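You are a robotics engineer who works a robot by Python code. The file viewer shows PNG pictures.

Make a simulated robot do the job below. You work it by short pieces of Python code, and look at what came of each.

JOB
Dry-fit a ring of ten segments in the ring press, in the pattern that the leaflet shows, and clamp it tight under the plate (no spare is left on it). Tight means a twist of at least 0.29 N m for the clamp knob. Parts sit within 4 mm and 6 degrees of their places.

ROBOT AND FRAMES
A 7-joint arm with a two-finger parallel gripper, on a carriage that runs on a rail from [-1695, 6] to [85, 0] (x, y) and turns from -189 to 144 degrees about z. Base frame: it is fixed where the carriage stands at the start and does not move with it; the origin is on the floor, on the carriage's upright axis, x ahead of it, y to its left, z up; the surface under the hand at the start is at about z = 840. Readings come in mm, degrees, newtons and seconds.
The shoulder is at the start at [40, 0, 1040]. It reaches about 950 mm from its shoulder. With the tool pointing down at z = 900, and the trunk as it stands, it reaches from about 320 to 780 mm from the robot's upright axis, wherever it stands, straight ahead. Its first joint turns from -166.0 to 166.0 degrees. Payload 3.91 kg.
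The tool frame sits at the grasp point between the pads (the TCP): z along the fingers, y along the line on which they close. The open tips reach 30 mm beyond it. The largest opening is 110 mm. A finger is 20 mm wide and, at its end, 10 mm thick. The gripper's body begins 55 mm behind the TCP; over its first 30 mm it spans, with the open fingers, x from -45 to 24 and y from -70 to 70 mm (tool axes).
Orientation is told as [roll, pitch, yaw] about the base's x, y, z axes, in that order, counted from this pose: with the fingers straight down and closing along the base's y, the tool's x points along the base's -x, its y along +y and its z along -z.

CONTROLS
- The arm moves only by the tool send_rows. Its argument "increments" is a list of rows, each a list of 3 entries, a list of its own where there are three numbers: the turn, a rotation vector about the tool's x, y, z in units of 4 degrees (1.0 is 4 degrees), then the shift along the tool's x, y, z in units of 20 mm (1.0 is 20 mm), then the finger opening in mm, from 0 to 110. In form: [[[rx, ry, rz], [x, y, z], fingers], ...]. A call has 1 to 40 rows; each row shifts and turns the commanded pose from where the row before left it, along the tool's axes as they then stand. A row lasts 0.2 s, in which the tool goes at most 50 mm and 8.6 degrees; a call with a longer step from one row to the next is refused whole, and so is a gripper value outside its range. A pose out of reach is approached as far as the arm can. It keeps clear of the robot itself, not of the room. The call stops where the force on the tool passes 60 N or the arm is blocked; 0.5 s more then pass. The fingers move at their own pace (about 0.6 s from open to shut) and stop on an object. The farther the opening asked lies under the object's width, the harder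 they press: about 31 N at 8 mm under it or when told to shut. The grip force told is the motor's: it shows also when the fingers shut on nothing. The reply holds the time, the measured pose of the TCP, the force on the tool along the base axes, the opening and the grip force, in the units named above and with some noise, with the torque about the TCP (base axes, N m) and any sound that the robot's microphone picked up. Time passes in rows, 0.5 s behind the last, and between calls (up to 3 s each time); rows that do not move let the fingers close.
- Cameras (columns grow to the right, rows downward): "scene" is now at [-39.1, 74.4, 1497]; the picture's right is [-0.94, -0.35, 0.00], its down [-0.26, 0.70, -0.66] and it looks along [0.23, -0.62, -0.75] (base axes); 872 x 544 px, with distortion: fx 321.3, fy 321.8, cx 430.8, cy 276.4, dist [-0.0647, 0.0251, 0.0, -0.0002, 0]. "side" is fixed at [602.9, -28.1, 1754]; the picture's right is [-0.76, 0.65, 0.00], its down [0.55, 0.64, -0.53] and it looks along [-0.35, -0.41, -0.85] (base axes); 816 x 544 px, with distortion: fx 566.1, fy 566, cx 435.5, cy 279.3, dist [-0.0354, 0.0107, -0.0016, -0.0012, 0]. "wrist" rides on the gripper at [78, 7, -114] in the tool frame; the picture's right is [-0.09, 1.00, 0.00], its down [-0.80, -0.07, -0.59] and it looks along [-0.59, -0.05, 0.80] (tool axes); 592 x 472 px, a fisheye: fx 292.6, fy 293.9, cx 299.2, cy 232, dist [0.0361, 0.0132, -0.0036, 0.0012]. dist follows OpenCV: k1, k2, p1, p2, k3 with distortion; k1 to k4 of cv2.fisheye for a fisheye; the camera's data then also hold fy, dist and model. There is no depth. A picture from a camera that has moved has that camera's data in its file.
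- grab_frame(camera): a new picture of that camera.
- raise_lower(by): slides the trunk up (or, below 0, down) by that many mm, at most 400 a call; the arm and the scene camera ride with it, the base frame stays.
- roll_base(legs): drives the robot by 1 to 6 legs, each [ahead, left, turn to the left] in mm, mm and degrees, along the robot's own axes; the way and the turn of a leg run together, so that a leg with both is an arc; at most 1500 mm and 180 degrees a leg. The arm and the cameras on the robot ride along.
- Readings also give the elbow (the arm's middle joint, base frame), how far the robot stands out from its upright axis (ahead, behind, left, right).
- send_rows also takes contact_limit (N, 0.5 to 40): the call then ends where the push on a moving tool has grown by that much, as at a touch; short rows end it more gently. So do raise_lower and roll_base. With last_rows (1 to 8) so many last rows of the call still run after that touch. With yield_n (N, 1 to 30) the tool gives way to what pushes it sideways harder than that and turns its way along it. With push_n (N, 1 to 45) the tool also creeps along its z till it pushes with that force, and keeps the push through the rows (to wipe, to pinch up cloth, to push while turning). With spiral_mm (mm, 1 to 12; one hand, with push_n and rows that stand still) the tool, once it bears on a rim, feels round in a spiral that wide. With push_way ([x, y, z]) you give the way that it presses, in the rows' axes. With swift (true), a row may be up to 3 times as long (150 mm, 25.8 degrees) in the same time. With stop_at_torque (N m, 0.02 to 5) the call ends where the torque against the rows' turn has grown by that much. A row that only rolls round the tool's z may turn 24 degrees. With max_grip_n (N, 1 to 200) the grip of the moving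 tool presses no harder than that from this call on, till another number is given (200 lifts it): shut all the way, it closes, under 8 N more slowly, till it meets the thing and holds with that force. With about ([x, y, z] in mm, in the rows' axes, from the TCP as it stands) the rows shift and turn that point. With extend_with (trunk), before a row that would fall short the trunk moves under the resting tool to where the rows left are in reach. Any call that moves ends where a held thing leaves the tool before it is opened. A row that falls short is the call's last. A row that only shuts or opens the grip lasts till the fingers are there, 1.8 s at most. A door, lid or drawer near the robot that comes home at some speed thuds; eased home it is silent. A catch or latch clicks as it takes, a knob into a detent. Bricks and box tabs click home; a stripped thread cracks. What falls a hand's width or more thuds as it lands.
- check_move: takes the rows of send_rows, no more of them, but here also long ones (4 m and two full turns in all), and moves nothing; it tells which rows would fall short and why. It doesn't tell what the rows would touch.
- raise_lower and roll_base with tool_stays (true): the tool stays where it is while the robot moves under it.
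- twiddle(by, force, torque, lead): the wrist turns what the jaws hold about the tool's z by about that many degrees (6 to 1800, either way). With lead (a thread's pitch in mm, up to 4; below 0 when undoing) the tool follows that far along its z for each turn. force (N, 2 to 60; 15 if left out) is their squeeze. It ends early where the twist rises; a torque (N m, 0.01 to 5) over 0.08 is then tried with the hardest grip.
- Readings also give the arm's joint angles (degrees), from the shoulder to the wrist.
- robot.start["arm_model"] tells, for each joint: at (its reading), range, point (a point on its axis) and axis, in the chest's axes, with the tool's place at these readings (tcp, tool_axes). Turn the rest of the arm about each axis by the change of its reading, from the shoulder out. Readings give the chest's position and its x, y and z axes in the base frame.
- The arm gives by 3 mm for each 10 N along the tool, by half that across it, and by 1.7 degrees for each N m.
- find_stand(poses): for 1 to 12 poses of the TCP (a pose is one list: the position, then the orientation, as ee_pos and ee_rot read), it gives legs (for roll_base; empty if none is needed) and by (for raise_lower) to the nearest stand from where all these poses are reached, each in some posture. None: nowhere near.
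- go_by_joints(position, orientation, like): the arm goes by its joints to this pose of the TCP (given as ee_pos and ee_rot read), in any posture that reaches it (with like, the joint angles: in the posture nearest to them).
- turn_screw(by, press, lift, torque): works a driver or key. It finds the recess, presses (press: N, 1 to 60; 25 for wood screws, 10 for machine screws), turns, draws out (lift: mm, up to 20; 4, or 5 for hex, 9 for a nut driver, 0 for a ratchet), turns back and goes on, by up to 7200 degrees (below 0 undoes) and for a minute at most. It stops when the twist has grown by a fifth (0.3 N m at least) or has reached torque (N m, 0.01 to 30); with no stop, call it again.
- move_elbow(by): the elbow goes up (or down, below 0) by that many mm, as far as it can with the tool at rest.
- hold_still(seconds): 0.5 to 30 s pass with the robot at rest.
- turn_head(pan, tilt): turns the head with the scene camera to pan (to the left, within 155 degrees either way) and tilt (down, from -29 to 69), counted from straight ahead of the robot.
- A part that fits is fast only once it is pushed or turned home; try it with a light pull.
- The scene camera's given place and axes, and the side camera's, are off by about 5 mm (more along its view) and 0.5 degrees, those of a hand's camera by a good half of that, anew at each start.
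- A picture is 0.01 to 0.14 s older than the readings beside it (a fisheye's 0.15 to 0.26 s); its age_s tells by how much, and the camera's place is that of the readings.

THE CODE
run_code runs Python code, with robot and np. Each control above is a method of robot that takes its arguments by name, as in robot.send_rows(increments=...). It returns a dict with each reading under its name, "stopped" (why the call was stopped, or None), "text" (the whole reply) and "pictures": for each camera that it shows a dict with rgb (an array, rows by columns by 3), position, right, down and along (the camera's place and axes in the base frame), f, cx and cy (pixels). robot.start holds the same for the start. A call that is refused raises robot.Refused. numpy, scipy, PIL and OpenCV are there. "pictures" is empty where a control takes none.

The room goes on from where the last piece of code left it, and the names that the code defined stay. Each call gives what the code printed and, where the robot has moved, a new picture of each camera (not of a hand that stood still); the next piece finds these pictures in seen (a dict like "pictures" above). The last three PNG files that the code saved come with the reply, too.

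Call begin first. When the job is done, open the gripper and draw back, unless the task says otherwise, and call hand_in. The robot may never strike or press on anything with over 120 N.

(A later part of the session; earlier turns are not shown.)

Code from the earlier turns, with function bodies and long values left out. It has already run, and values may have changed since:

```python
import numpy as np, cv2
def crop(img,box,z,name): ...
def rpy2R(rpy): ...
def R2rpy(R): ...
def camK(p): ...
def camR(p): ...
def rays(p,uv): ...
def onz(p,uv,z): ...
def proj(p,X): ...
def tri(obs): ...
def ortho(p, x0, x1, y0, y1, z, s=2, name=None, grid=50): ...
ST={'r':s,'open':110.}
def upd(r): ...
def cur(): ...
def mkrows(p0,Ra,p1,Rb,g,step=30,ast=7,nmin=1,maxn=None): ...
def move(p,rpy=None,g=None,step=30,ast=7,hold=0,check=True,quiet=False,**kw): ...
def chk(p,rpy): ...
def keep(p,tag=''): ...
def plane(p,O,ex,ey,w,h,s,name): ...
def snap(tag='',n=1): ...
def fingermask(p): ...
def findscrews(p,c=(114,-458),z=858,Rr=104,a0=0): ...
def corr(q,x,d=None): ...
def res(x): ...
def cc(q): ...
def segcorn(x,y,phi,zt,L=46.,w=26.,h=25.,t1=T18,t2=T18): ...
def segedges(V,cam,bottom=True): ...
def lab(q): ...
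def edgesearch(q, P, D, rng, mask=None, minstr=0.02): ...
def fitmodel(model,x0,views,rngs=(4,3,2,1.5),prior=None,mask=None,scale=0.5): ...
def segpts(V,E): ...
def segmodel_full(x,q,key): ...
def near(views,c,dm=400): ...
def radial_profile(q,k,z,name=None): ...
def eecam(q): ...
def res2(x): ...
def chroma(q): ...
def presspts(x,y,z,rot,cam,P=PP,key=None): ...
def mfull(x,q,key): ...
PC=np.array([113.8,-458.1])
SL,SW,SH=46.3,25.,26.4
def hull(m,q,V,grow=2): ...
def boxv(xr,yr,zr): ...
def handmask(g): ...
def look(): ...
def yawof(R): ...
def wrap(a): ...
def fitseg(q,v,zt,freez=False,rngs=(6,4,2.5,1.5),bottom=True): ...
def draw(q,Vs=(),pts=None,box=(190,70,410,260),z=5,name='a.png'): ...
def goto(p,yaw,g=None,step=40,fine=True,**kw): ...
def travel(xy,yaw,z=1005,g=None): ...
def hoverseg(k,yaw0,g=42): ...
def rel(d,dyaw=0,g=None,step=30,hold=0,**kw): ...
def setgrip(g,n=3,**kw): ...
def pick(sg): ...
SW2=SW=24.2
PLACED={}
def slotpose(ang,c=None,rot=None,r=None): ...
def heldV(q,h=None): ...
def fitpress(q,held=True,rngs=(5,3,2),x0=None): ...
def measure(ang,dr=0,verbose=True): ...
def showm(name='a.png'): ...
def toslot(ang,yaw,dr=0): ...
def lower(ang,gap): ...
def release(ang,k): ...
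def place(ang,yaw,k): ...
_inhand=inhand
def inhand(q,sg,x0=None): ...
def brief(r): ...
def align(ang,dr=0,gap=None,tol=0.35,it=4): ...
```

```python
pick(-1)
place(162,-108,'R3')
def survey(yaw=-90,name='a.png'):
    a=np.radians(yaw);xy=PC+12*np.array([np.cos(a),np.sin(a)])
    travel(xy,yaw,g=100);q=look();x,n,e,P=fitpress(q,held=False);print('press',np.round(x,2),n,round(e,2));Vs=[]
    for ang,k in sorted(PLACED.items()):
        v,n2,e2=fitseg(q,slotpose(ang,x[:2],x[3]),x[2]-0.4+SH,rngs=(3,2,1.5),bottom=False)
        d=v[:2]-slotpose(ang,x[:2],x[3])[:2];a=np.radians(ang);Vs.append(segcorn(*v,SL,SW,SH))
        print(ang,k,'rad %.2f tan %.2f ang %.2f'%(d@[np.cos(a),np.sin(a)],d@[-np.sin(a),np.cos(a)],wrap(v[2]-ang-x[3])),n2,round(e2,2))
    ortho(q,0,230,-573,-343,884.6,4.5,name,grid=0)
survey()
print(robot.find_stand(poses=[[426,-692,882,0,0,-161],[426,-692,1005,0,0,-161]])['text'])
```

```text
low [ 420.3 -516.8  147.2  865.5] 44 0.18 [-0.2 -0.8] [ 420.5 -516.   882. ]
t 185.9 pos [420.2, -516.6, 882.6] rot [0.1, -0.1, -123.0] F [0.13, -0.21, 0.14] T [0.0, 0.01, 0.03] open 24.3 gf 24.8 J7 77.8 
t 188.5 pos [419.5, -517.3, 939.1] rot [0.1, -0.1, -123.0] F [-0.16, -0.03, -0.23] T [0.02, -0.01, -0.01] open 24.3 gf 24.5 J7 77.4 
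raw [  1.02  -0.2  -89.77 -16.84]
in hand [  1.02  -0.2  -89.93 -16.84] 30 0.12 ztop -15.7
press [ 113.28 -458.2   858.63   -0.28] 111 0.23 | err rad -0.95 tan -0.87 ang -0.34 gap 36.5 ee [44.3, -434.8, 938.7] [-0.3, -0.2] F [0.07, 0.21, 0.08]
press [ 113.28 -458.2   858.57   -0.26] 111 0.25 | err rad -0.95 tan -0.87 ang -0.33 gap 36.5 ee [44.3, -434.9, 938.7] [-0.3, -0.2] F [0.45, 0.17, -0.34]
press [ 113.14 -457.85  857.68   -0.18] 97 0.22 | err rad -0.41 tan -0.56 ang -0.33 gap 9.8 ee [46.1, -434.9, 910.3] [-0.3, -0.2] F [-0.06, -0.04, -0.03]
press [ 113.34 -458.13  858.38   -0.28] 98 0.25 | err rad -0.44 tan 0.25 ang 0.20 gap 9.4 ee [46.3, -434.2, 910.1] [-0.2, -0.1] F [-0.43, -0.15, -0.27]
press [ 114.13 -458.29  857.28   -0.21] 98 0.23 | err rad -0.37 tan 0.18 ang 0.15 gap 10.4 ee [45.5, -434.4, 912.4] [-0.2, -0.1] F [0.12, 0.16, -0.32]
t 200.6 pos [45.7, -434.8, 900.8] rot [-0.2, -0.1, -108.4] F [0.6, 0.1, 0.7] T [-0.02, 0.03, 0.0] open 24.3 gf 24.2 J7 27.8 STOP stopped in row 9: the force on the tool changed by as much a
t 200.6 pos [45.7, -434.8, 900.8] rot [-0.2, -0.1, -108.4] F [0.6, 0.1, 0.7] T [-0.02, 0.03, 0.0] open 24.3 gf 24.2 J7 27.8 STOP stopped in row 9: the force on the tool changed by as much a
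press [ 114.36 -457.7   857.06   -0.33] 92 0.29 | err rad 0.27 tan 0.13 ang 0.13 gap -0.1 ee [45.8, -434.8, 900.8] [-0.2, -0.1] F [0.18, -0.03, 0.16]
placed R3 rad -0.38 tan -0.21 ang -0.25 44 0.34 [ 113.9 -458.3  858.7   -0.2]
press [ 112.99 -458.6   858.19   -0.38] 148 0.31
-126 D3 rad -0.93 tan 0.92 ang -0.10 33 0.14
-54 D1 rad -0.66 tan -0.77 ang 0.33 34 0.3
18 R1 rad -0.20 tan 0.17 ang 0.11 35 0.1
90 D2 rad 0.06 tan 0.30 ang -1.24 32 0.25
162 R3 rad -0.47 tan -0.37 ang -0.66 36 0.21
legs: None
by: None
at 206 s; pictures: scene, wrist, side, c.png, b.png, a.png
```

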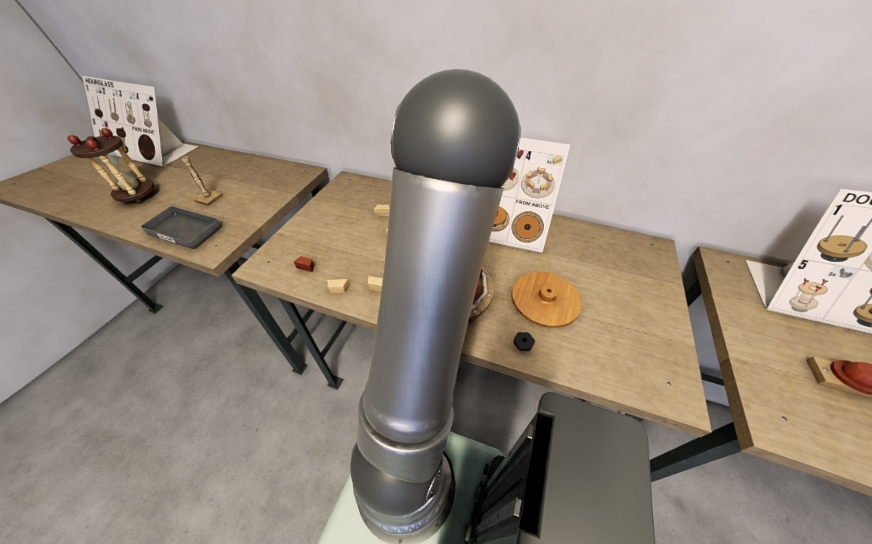

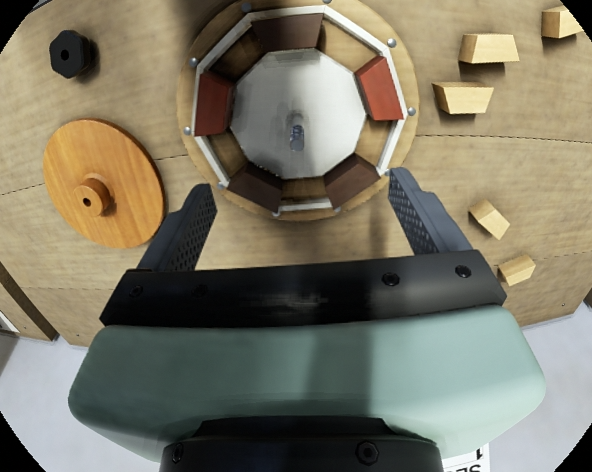

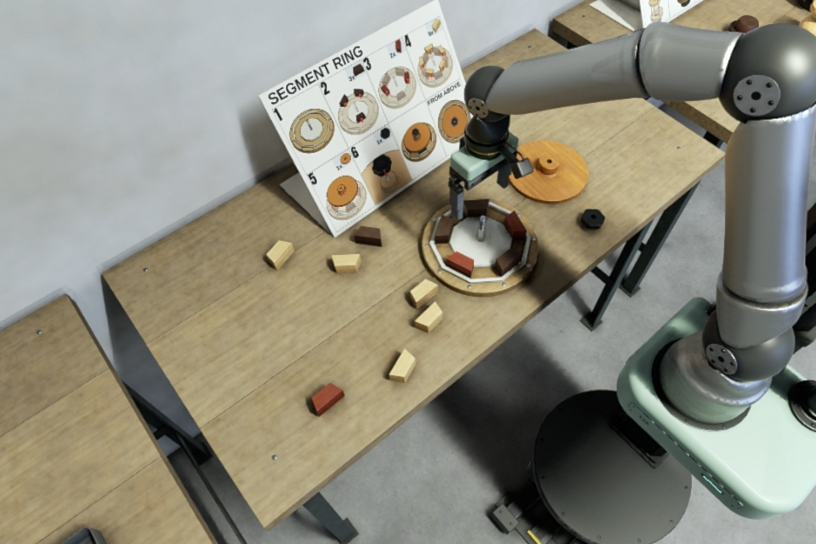

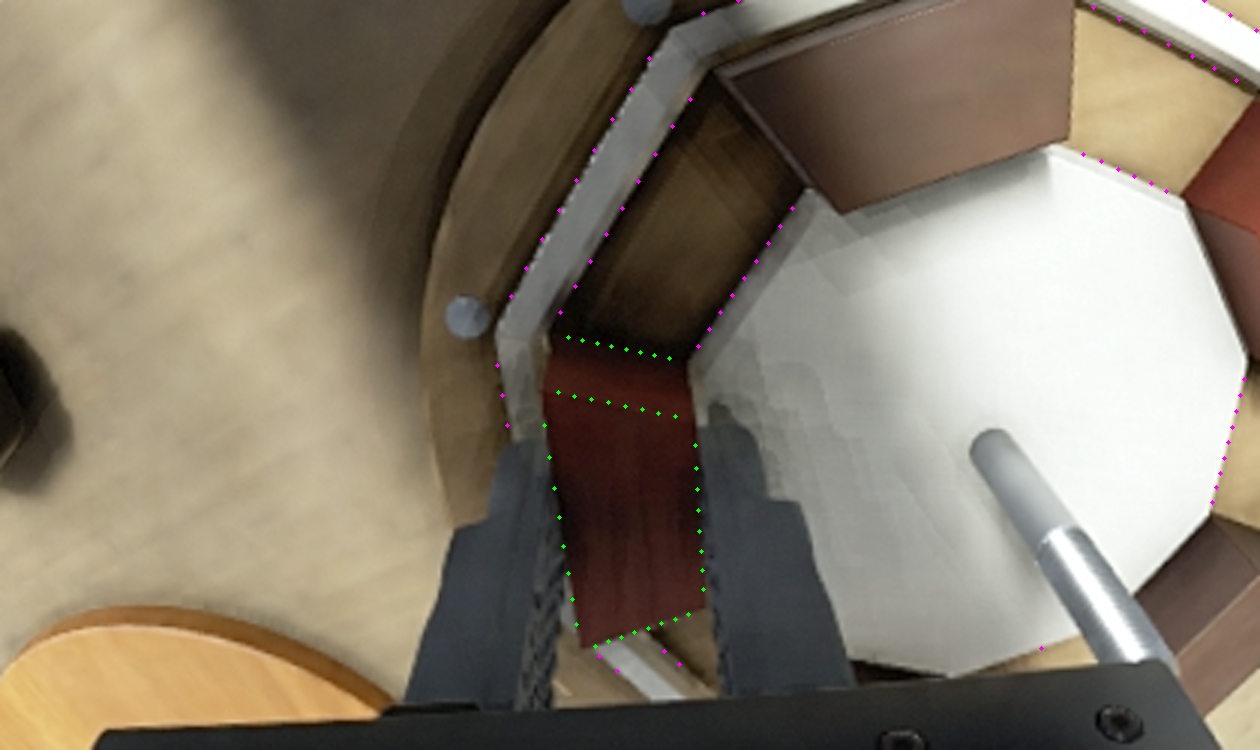

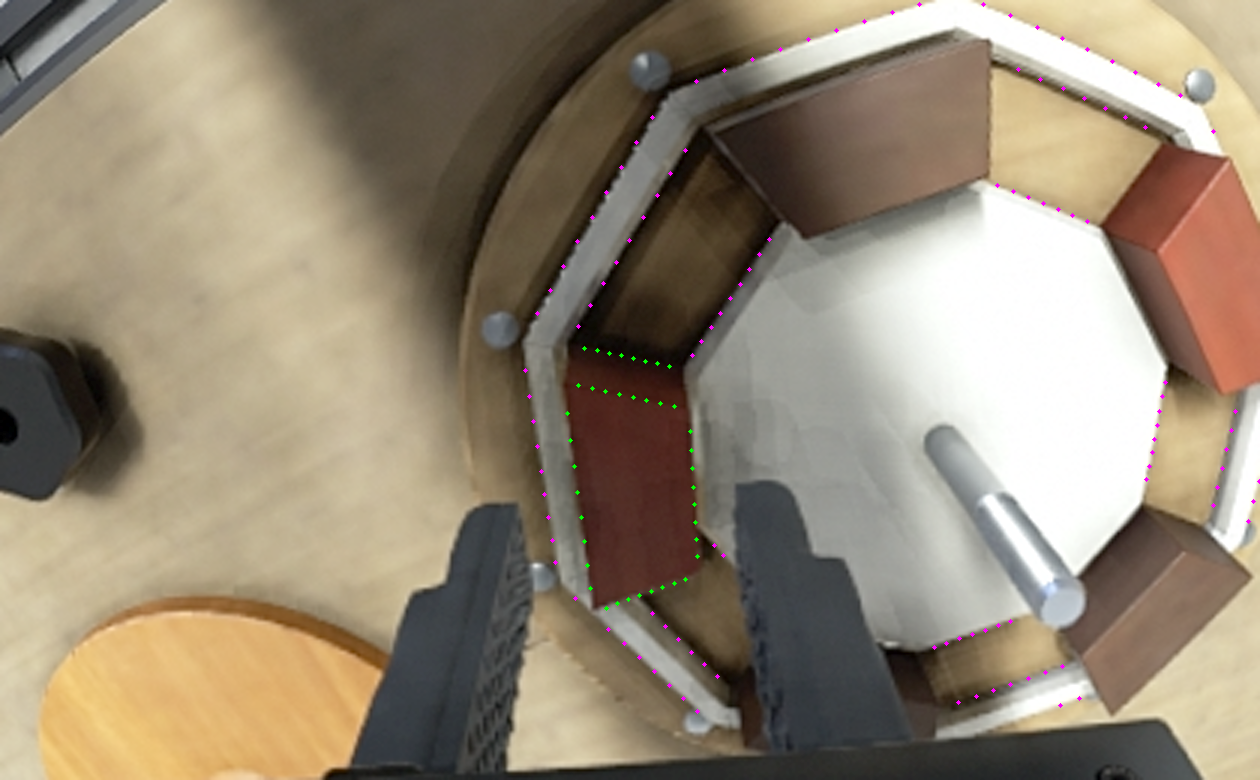

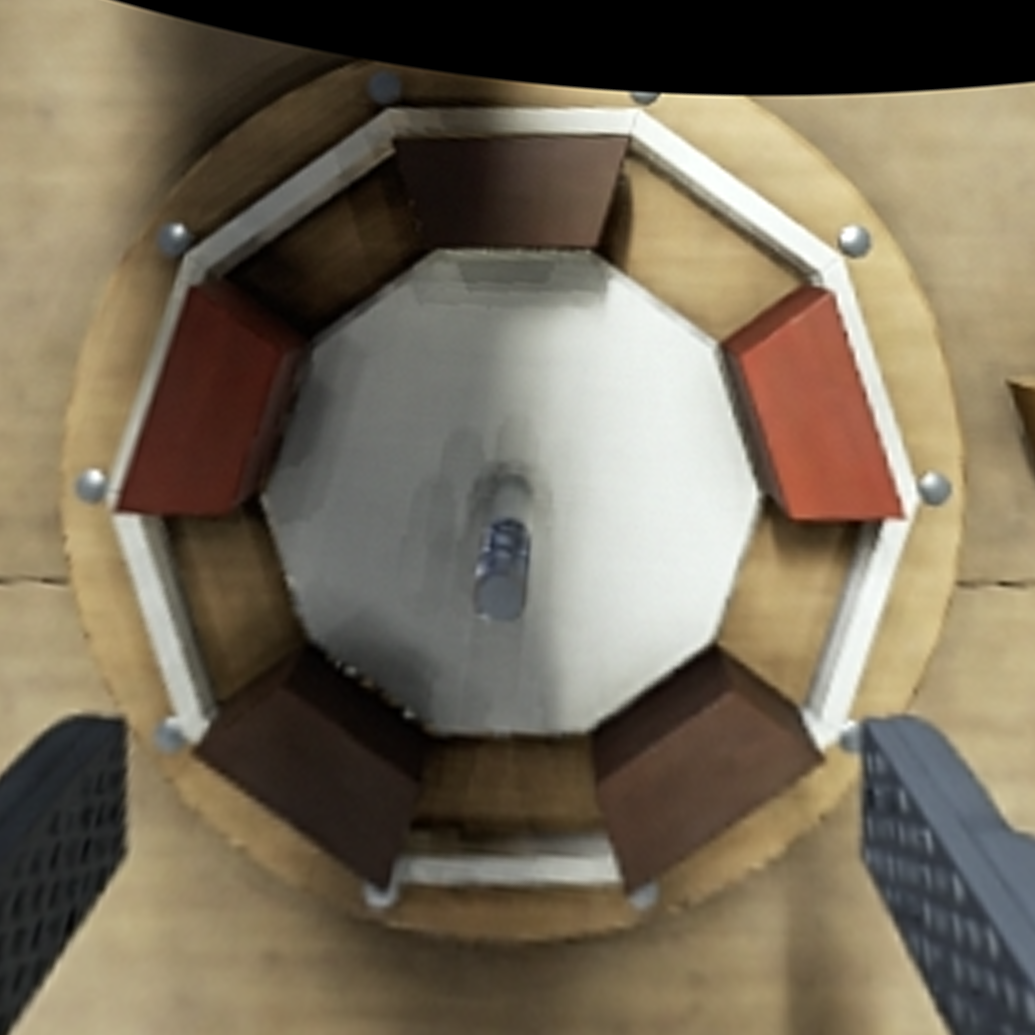

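```python
for z in (882,915,950):
    print(z,robot.find_stand(poses=[[426,-692,z,0,0,-161]])['text'].replace('\n',' '),'|',robot.find_stand(poses=[[426,-692,z,0,0,19]])['text'].replace('\n',' '))
hoverseg('L1',7.6,g=38)
```

```text
882 legs: None by: None | legs: None by: None
915 legs: None by: None | legs: None by: None
950 legs: None by: None | legs: None by: None
L1 fit [ 295.8 -394.3  -82.5  866.3] 42 0.09 tool [ 294.3 -394.4  917.2] 8.0
t 211.7 pos [294.8, -394.8, 915.8] rot [-0.2, 0.2, 8.0] F [0.08, -0.35, -0.21] T [0.01, 0.0, 0.01] open 37.7 gf 0.1 J7 -41.7
at 212 s; pictures: scene, wrist, side, a.png
```

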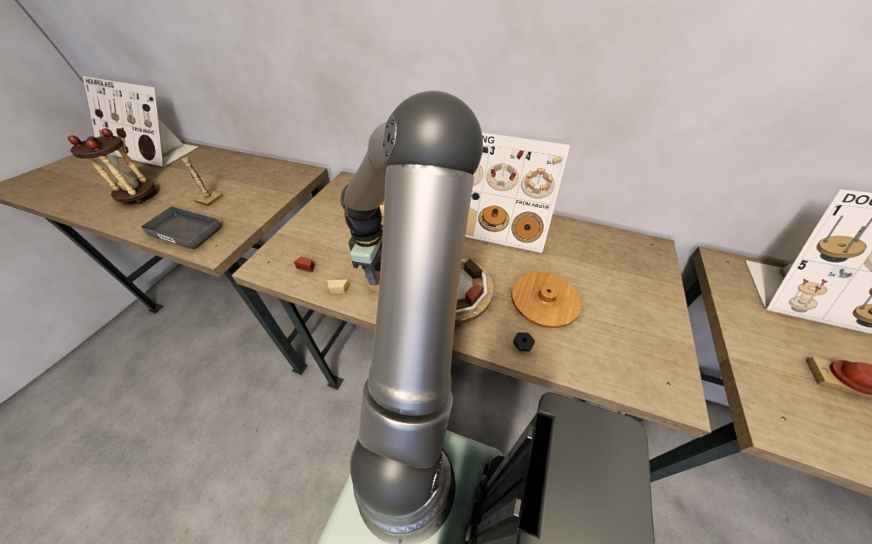

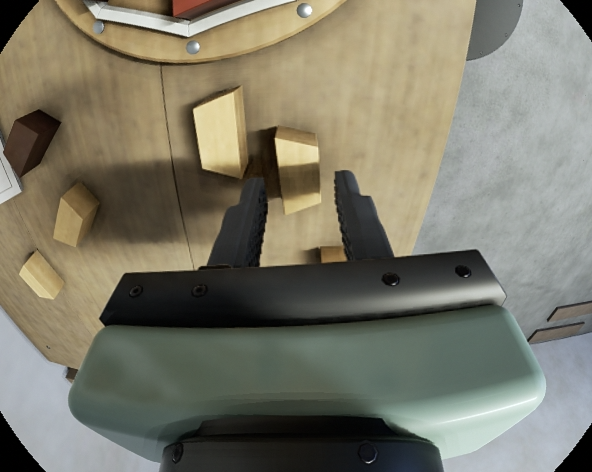

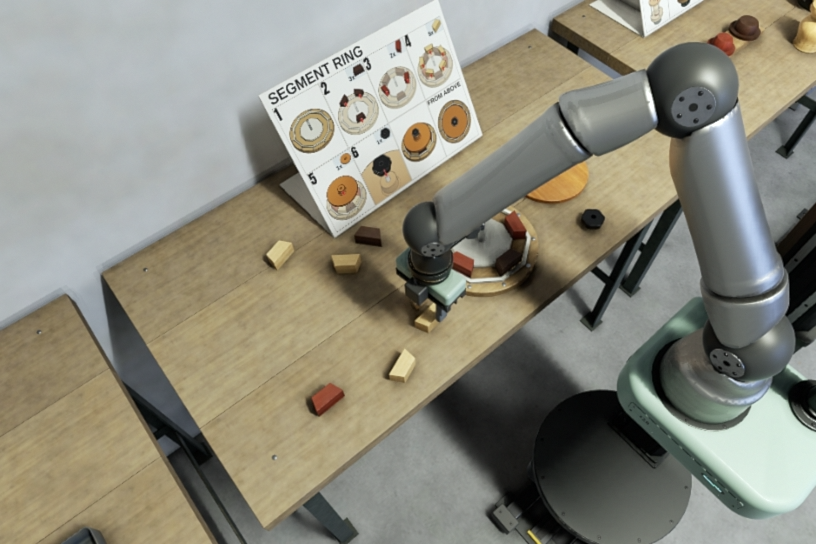

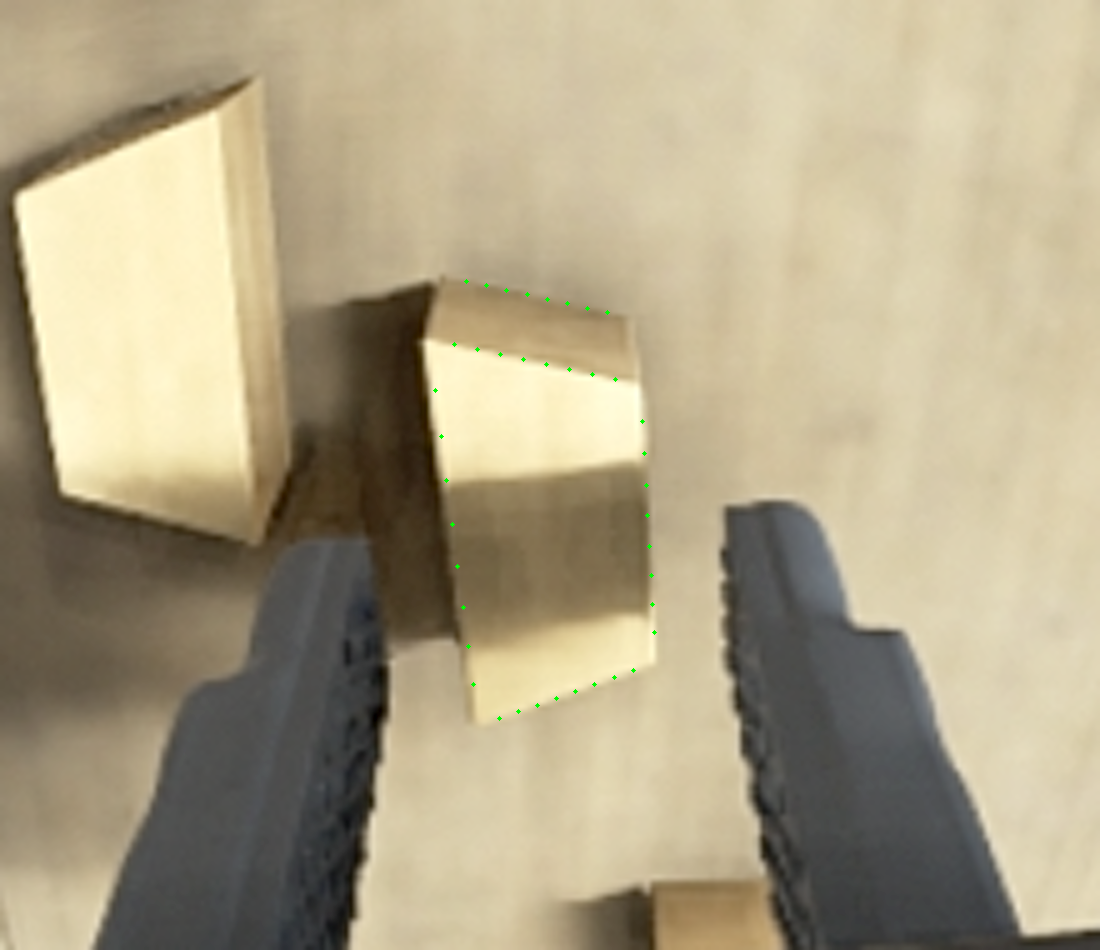

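```python
pick(-1)
toslot(-90,0,dr=6)
d,da,g=align(-90,dr=6,gap=30,tol=0.5)
r=rel([0,0,-(g-9.5)],step=2,contact_limit=3);brief(r)
measure(-90,6);showm();
```

```text
low [ 295.4 -394.7  -81.4  866.3] 40 0.2 [-0.5  1.3] [ 295.9 -396.   881.8]
t 216.4 pos [294.4, -393.8, 881.4] rot [-0.2, 0.1, 7.3] F [-0.07, -0.21, 0.15] T [0.02, 0.0, -0.03] open 24.1 gf 24.4 J7 -39.0 
t 219.1 pos [294.0, -393.3, 939.4] rot [-0.2, 0.1, 7.3] F [0.08, 0.3, -0.14] T [-0.01, 0.02, 0.01] open 24.1 gf 24.9 J7 -43.6 
raw [  0.02  -0.02 -90.2  -14.88]
in hand [  0.02  -0.02 -90.06 -14.88] 29 0.12 ztop -15.4
press [ 113.56 -459.49  856.45   -0.15] 103 0.18 | err rad -0.14 tan -0.99 ang -0.19 gap 36.6 ee [113.3, -537.3, 935.3] [0.2, -0.1] F [-0.22, 0.1, -0.5]
press [ 113.56 -459.51  856.43   -0.18] 103 0.19 | err rad -0.14 tan -1.03 ang -0.21 gap 36.7 ee [113.3, -537.3, 935.3] [0.2, -0.1] F [-0.12, 0.08, -0.52]
press [ 113.04 -458.73  858.69   -0.19] 90 0.15 | err rad 0.38 tan 0.35 ang -0.29 gap 30.0 ee [111.8, -537.8, 929.3] [0.2, -0.1] F [-0.28, -0.02, 0.09]
press [ 113.08 -458.71  858.72   -0.19] 93 0.17 | err rad 0.35 tan 0.37 ang -0.28 gap 30.1 ee [111.8, -537.8, 929.4] [0.2, -0.1] F [-0.21, -0.03, -0.32]
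press [ 112.7  -458.87  858.67   -0.08] 97 0.21 | err rad -0.65 tan 0.04 ang 0.21 gap 29.7 ee [114.0, -538.5, 929.1] [0.2, -0.1] F [0.09, 0.0, 0.19]
t 229.4 pos [113.8, -536.9, 908.5] rot [0.2, -0.1, -0.3] F [0.2, -0.1, 0.3] T [0.01, 0.01, 0.01] open 24.1 gf 24.4 J7 -62.4 
press [ 113.89 -459.09  859.25   -0.1 ] 88 0.26 | err rad -0.25 tan -0.99 ang 0.21 gap 10.1 ee [113.8, -536.9, 908.6] [0.2, -0.1] F [-0.14, -0.1, -0.75]
at 230 s; pictures: scene, wrist, side, a.png
```

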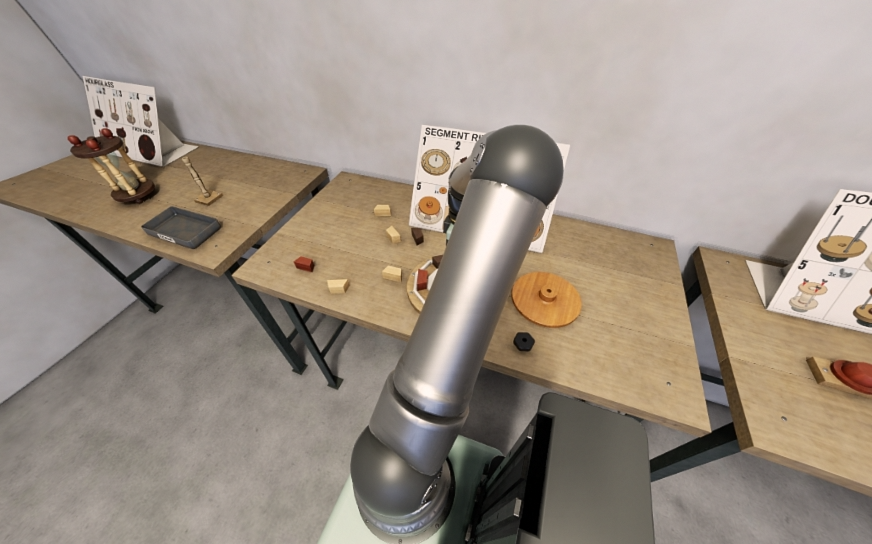

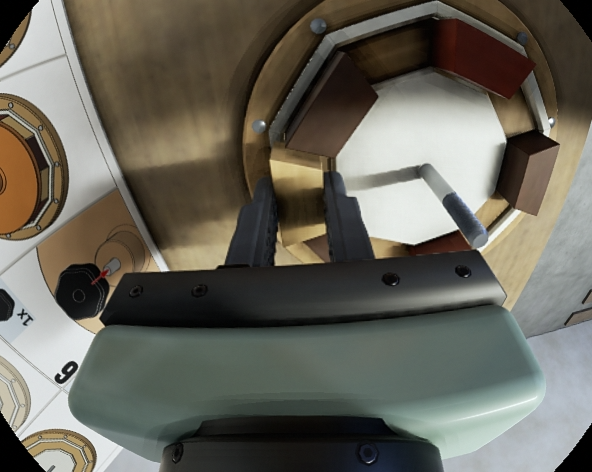

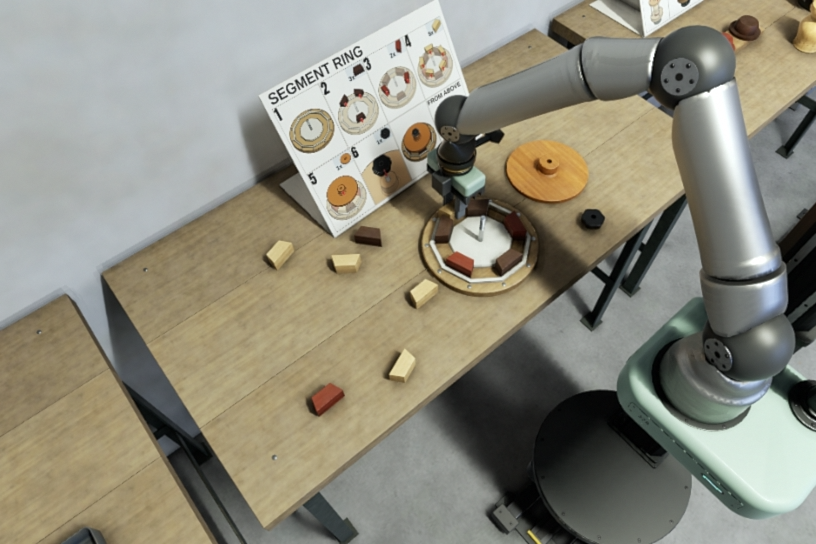

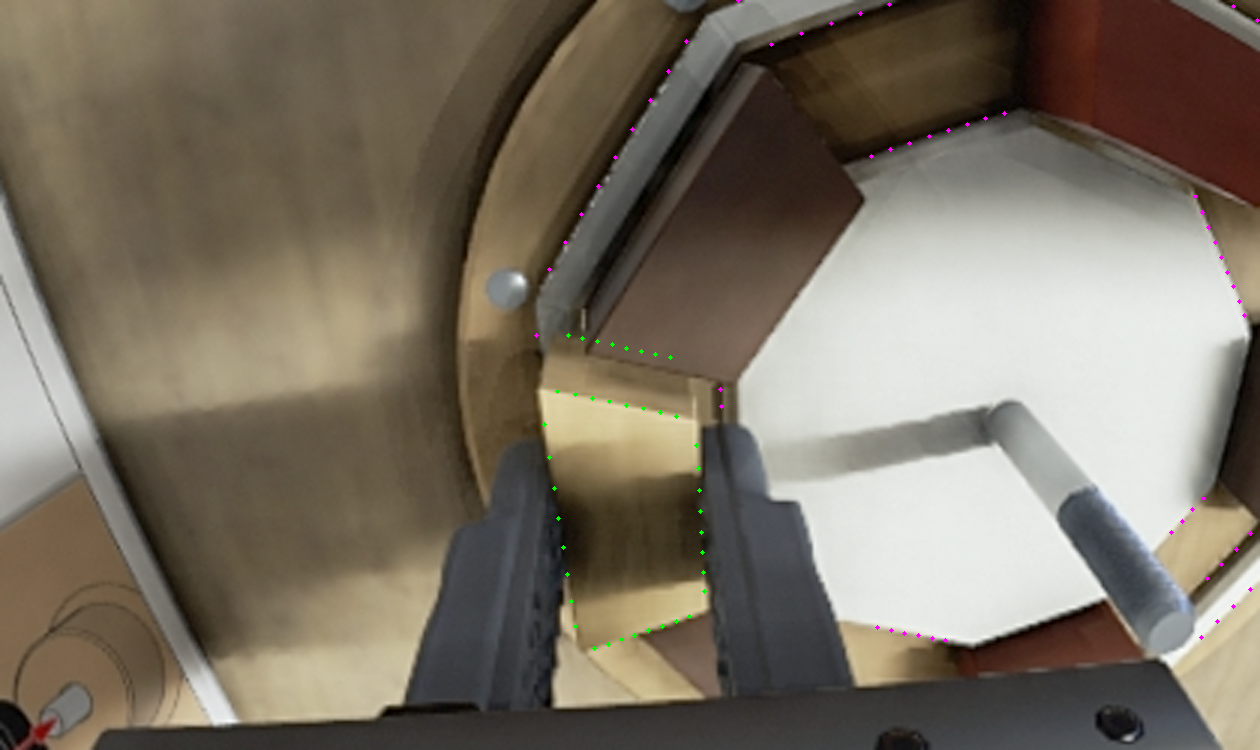

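```python
def slidein(ang,dr=0.3):
    d,da,g=measure(ang,dr);assert g>7.5
    r=rel([*d,0],step=1,contact_limit=5)
    d,da,g=measure(ang,dr)
    if np.linalg.norm(d)>0.6 and not r['stopped']:
        r=rel([*d,0],step=1,contact_limit=5);d,da,g=measure(ang,dr)
    assert np.linalg.norm(d)<1.3
    return g
g=slidein(-90)
lower(-90,g);showm();
```

```text
press [ 113.94 -459.14  859.18   -0.12] 87 0.23 | err rad -6.03 tan -0.94 ang 0.20 gap 10.2 ee [113.7, -537.0, 908.7] [0.2, -0.1] F [-0.19, 0.17, -0.4]
press [ 113.2  -458.41  858.01   -0.21] 88 0.18 | err rad 0.51 tan 0.56 ang 0.26 gap 10.1 ee [111.7, -530.6, 909.4] [0.2, -0.1] F [0.21, 0.16, -0.37]
press [ 113.63 -458.86  858.47   -0.3 ] 88 0.19 | err rad -0.21 tan -0.97 ang 0.17 gap 10.2 ee [113.9, -531.1, 908.1] [0.2, -0.1] F [-0.18, -0.2, -0.04]
t 236.2 pos [112.0, -531.9, 899.6] rot [0.2, -0.1, -0.3] F [0.3, -0.8, 1.3] T [-0.04, -0.01, -0.03] open 24.1 gf 24.1 J7 -62.0 STOP stopped in row 9: the force on the tool changed by as much a
t 236.2 pos [112.0, -531.9, 899.6] rot [0.2, -0.1, -0.3] F [0.3, -0.8, 1.3] T [-0.04, -0.01, -0.03] open 24.1 gf 24.1 J7 -62.0 STOP stopped in row 9: the force on the tool changed by as much a
press [ 112.93 -458.92  857.74   -0.32] 90 0.26 | err rad -0.38 tan -0.77 ang 0.06 gap 0.5 ee [112.0, -531.9, 899.6] [0.2, -0.1] F [0.16, -0.04, 0.92]
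at 237 s; pictures: scene, wrist, side, a.png
```

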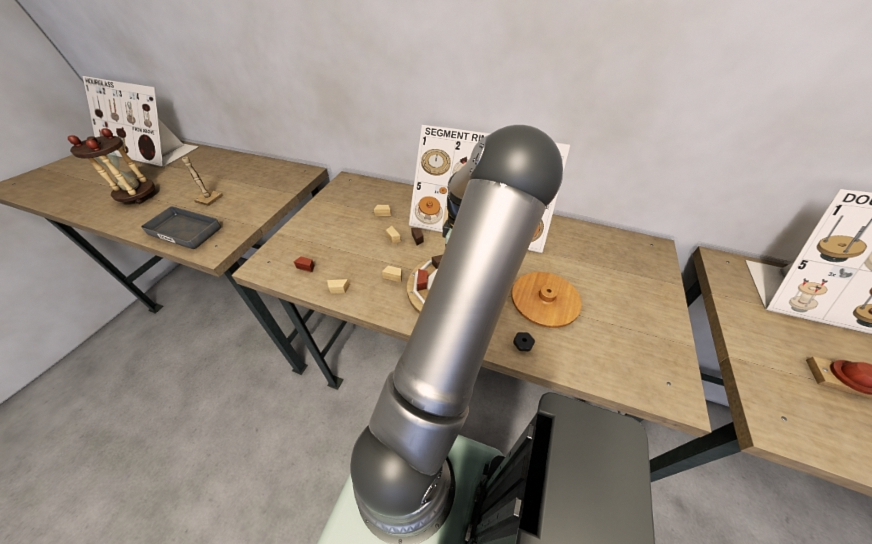

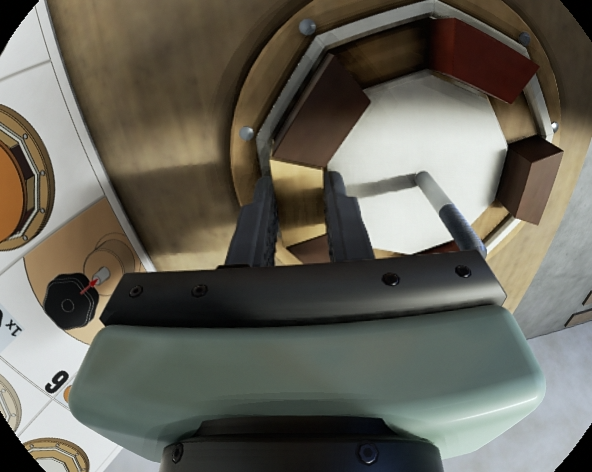

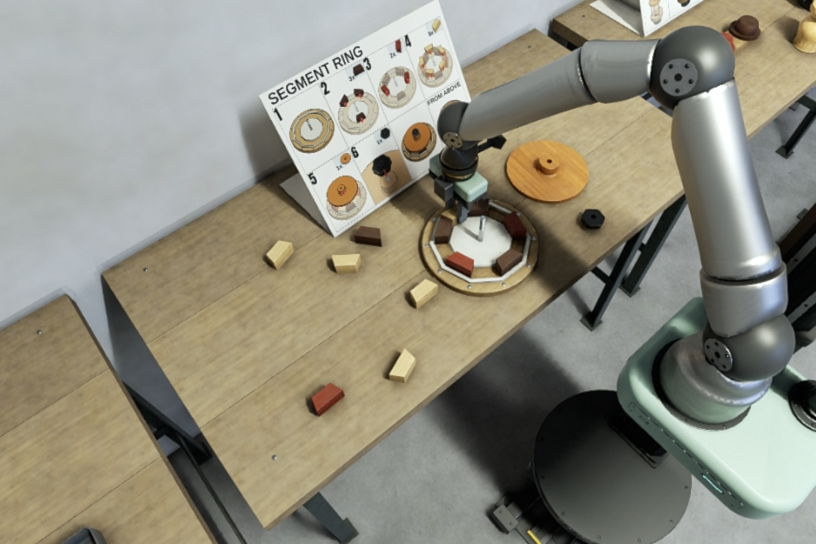

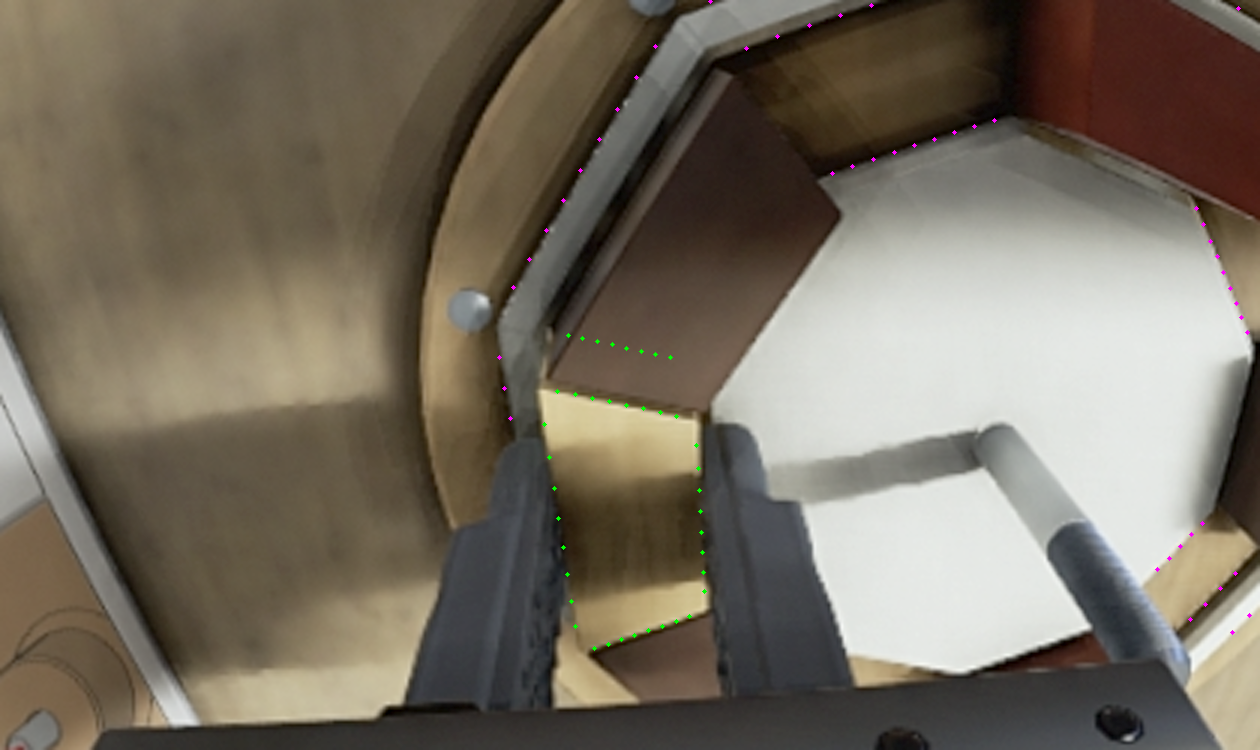

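```python
release(-90,'L1')
hoverseg('L3',-157.7)
print(ST['r']['joint angles'],ST['r']['elbow'])
```

```text
placed L1 rad 0.35 tan 0.61 ang 0.37 34 0.09 [ 112.2 -459.5  857.3   -0.2]
L3 fit [ 392.4 -351.9  -67.6  867.4] 36 0.17 tool [ 391.  -351.2  915.5] -157.6
t 247.8 pos [391.6, -351.2, 916.4] rot [-0.3, 0.3, -157.6] F [-0.05, -0.22, -0.07] T [-0.01, 0.02, 0.0] open 42.4 gf 0.0 J7 117.9 
[52.8, 29.7, 9.7, 106.5, -6.4, 44.5, 117.9] [178.9, -172.6, 1348.8]
at 248 s; pictures: scene, wrist, side, b.png, a.png
```

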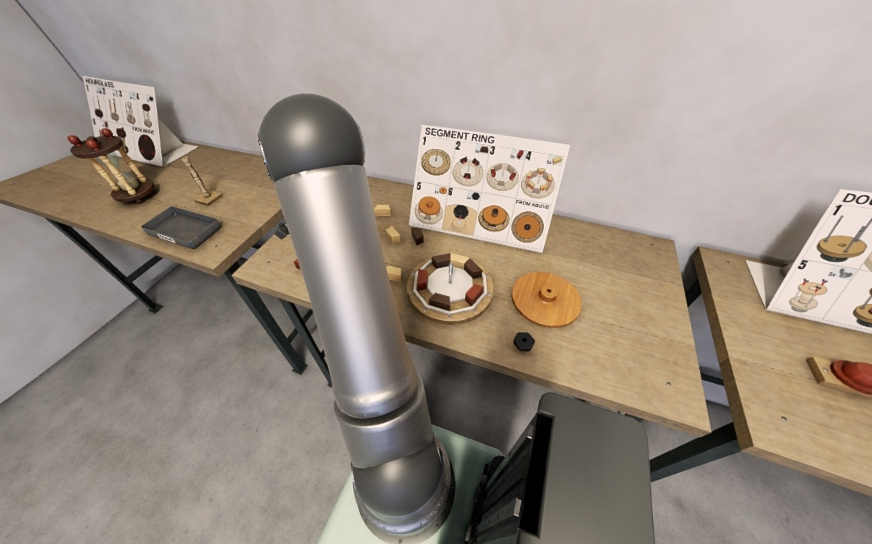

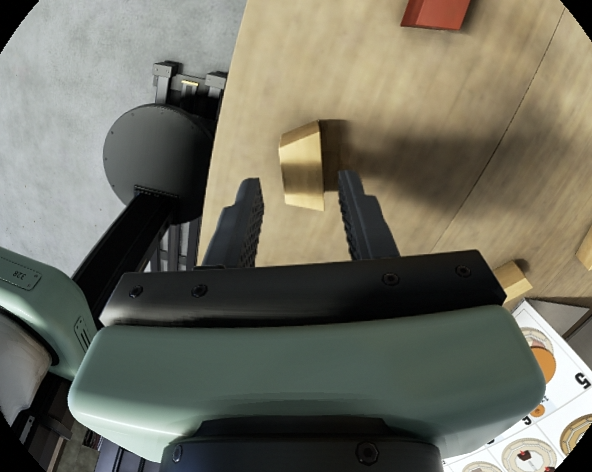

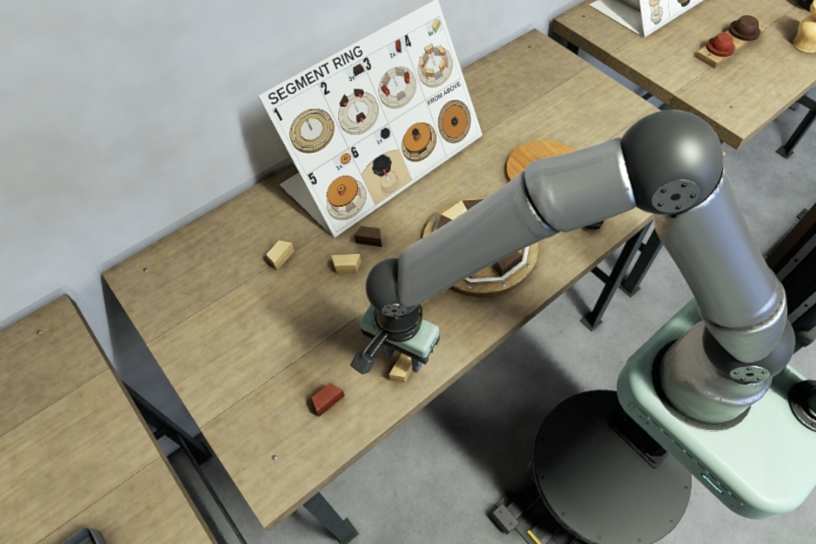

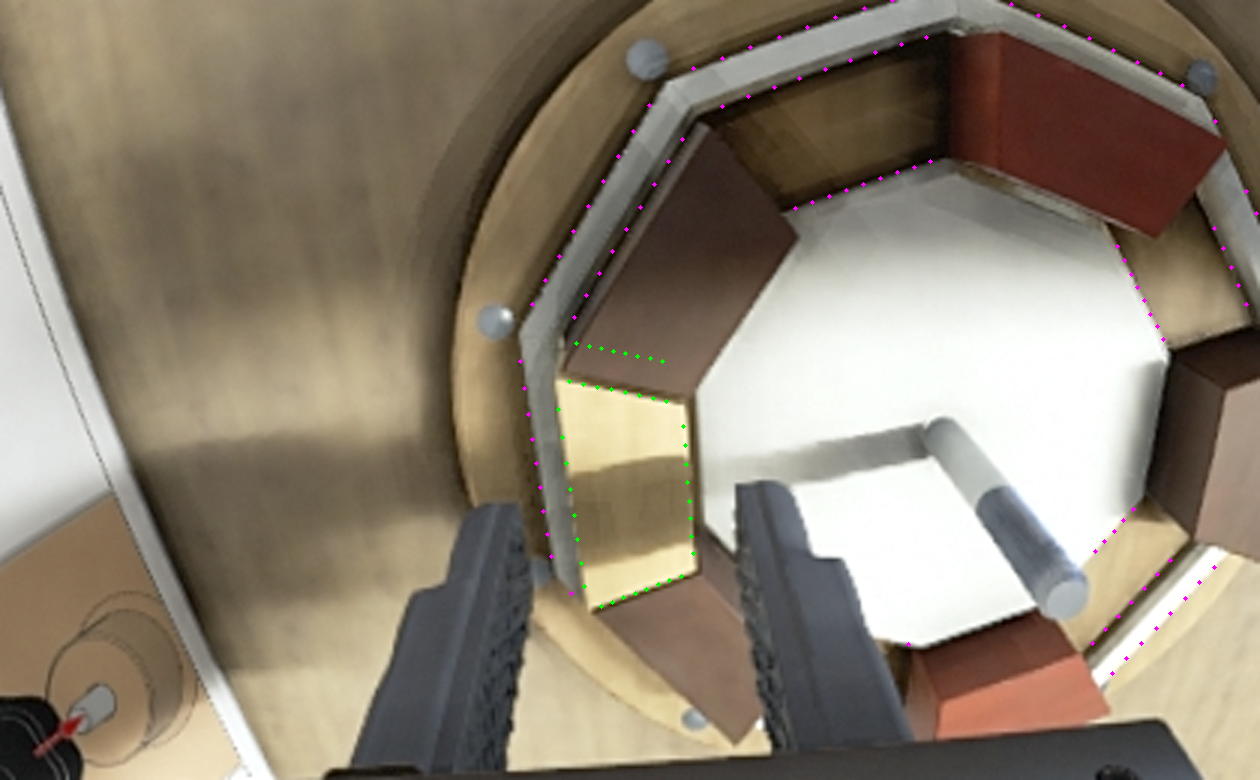

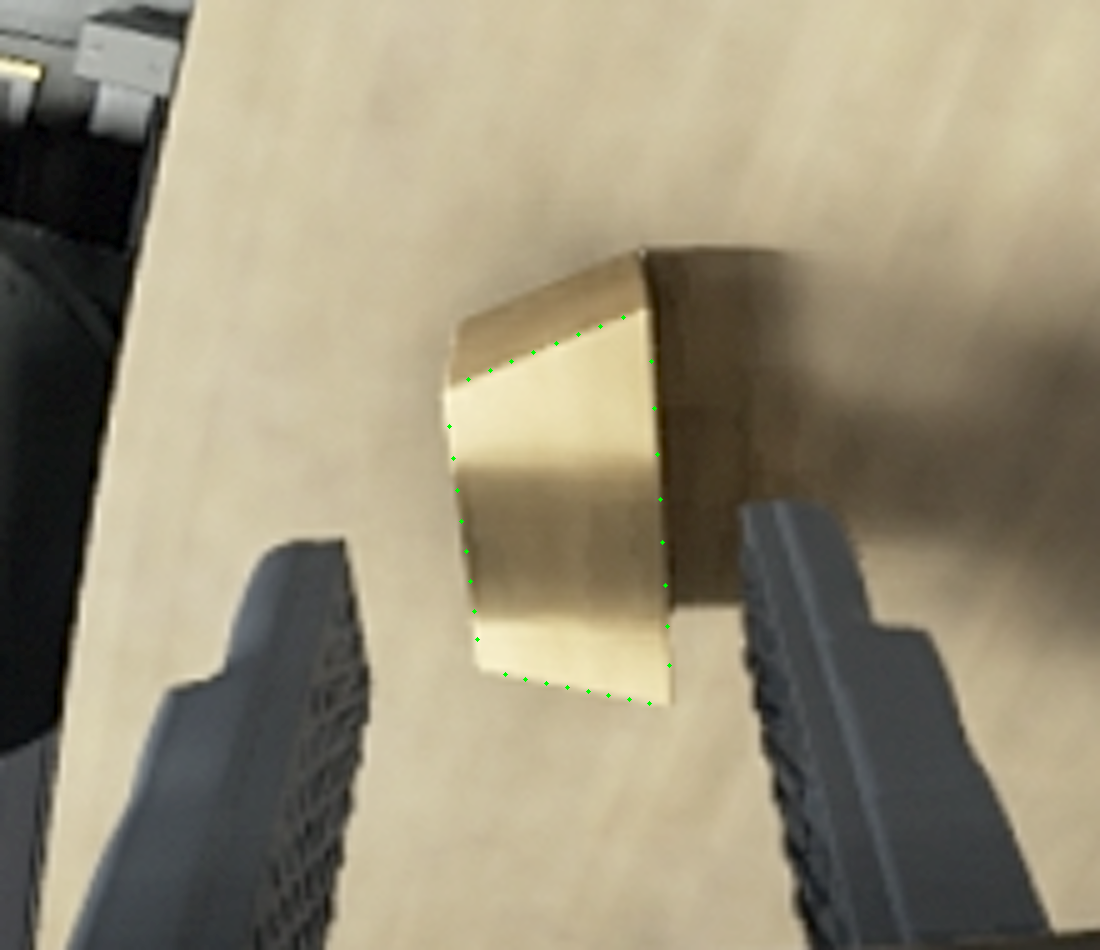

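```python
def place2(ang,yaw,k):
    toslot(ang,yaw,dr=6)
    d,da,g=align(ang,dr=6,gap=30,tol=0.7,it=3)
    r=rel([0,0,-(g-9.5)],step=2,contact_limit=3)
    assert not r['stopped']
    g=slidein(ang)
    d,da,g=lower(ang,g);showm('c.png')
    assert abs(g)<1.3 and ST['r']['ee_pos'][2]<ST['zpick']+20.9,'not seated'
    release(ang,k)
pick(1)
place2(-18,-108,'L3')
hoverseg('L4',-37.3)
```

```text
low [ 394.2 -353.   -67.3  868.3] 41 0.23 [0.2 0.9] [ 394.  -354.   882.8]
t 252.2 pos [393.0, -352.3, 882.6] rot [0.2, 0.2, -157.6] F [-0.1, 0.09, 0.03] T [0.02, -0.03, 0.03] open 24.0 gf 24.4 J7 118.5 
t 254.9 pos [394.3, -352.1, 939.0] rot [0.2, 0.2, -157.6] F [0.17, -0.21, -0.2] T [0.0, -0.02, -0.01] open 24.0 gf 24.0 J7 118.1 
raw [  0.28  -0.36  90.82 -16.  ]
in hand [  0.28  -0.36  90.25 -16.  ] 29 0.32 ztop -16.4
press [ 114.99 -458.49  857.68   -0.29] 86 0.21 | err rad 0.84 tan 0.39 ang -0.62 gap 35.1 ee [188.0, -483.0, 934.6] [0.0, 0.0] F [0.5, -0.2, -0.2]
press [ 114.96 -458.46  857.68   -0.43] 88 0.27 | err rad 0.79 tan 0.22 ang -0.76 gap 35.1 ee [188.0, -483.0, 934.6] [0.0, 0.0] F [-0.02, -0.17, -0.35]
press [ 113.57 -458.06  859.13   -0.41] 86 0.34 | err rad -0.44 tan -0.13 ang 0.08 gap 31.0 ee [188.3, -482.5, 930.3] [0.1, 0.0] F [0.39, 0.18, -0.29]
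press [ 112.55 -457.55  858.     -0.33] 76 0.34 | err rad -6.59 tan 0.85 ang 0.26 gap 9.7 ee [188.1, -482.4, 909.5] [0.1, 0.0] F [0.03, -0.05, -0.18]
press [ 113.75 -458.61  857.82   -0.24] 81 0.35 | err rad -0.03 tan -0.06 ang 0.26 gap 9.5 ee [182.2, -480.1, 909.0] [0.1, 0.0] F [-0.17, 0.5, -0.32]
t 269.1 pos [183.0, -480.6, 900.3] rot [0.1, 0.1, -108.6] F [0.8, 0.0, 0.1] T [-0.01, 0.0, -0.04] open 24.0 gf 24.3 J7 43.4 STOP stopped in row 9: the force on the tool changed by as much a
t 269.1 pos [183.0, -480.6, 900.3] rot [0.1, 0.1, -108.6] F [0.8, 0.0, 0.1] T [-0.01, 0.0, -0.04] open 24.0 gf 24.3 J7 43.4 STOP stopped in row 9: the force on the tool changed by as much a
press [ 114.05 -457.32  857.14   -0.17] 74 0.32 | err rad -0.64 tan 0.28 ang 0.35 gap 0.1 ee [183.0, -480.6, 900.3] [0.1, 0.0] F [-0.45, 0.03, 0.61]
placed L3 rad 0.67 tan 0.28 ang -0.04 36 0.13 [ 114.2 -458.9  858.4   -0.3]
L4 fit [ 341.4 -588.2 -127.4  866.2] 42 0.11 tool [ 342.8 -588.3  914.4] -37.2
t 278.1 pos [342.1, -588.8, 915.4] rot [-0.2, 0.0, -37.1] F [0.16, 0.21, 0.4] T [0.0, 0.02, -0.02] open 42.0 gf 0.0 J7 -13.4
at 278 s; pictures: scene, wrist, side, c.png, b.png, a.png
```

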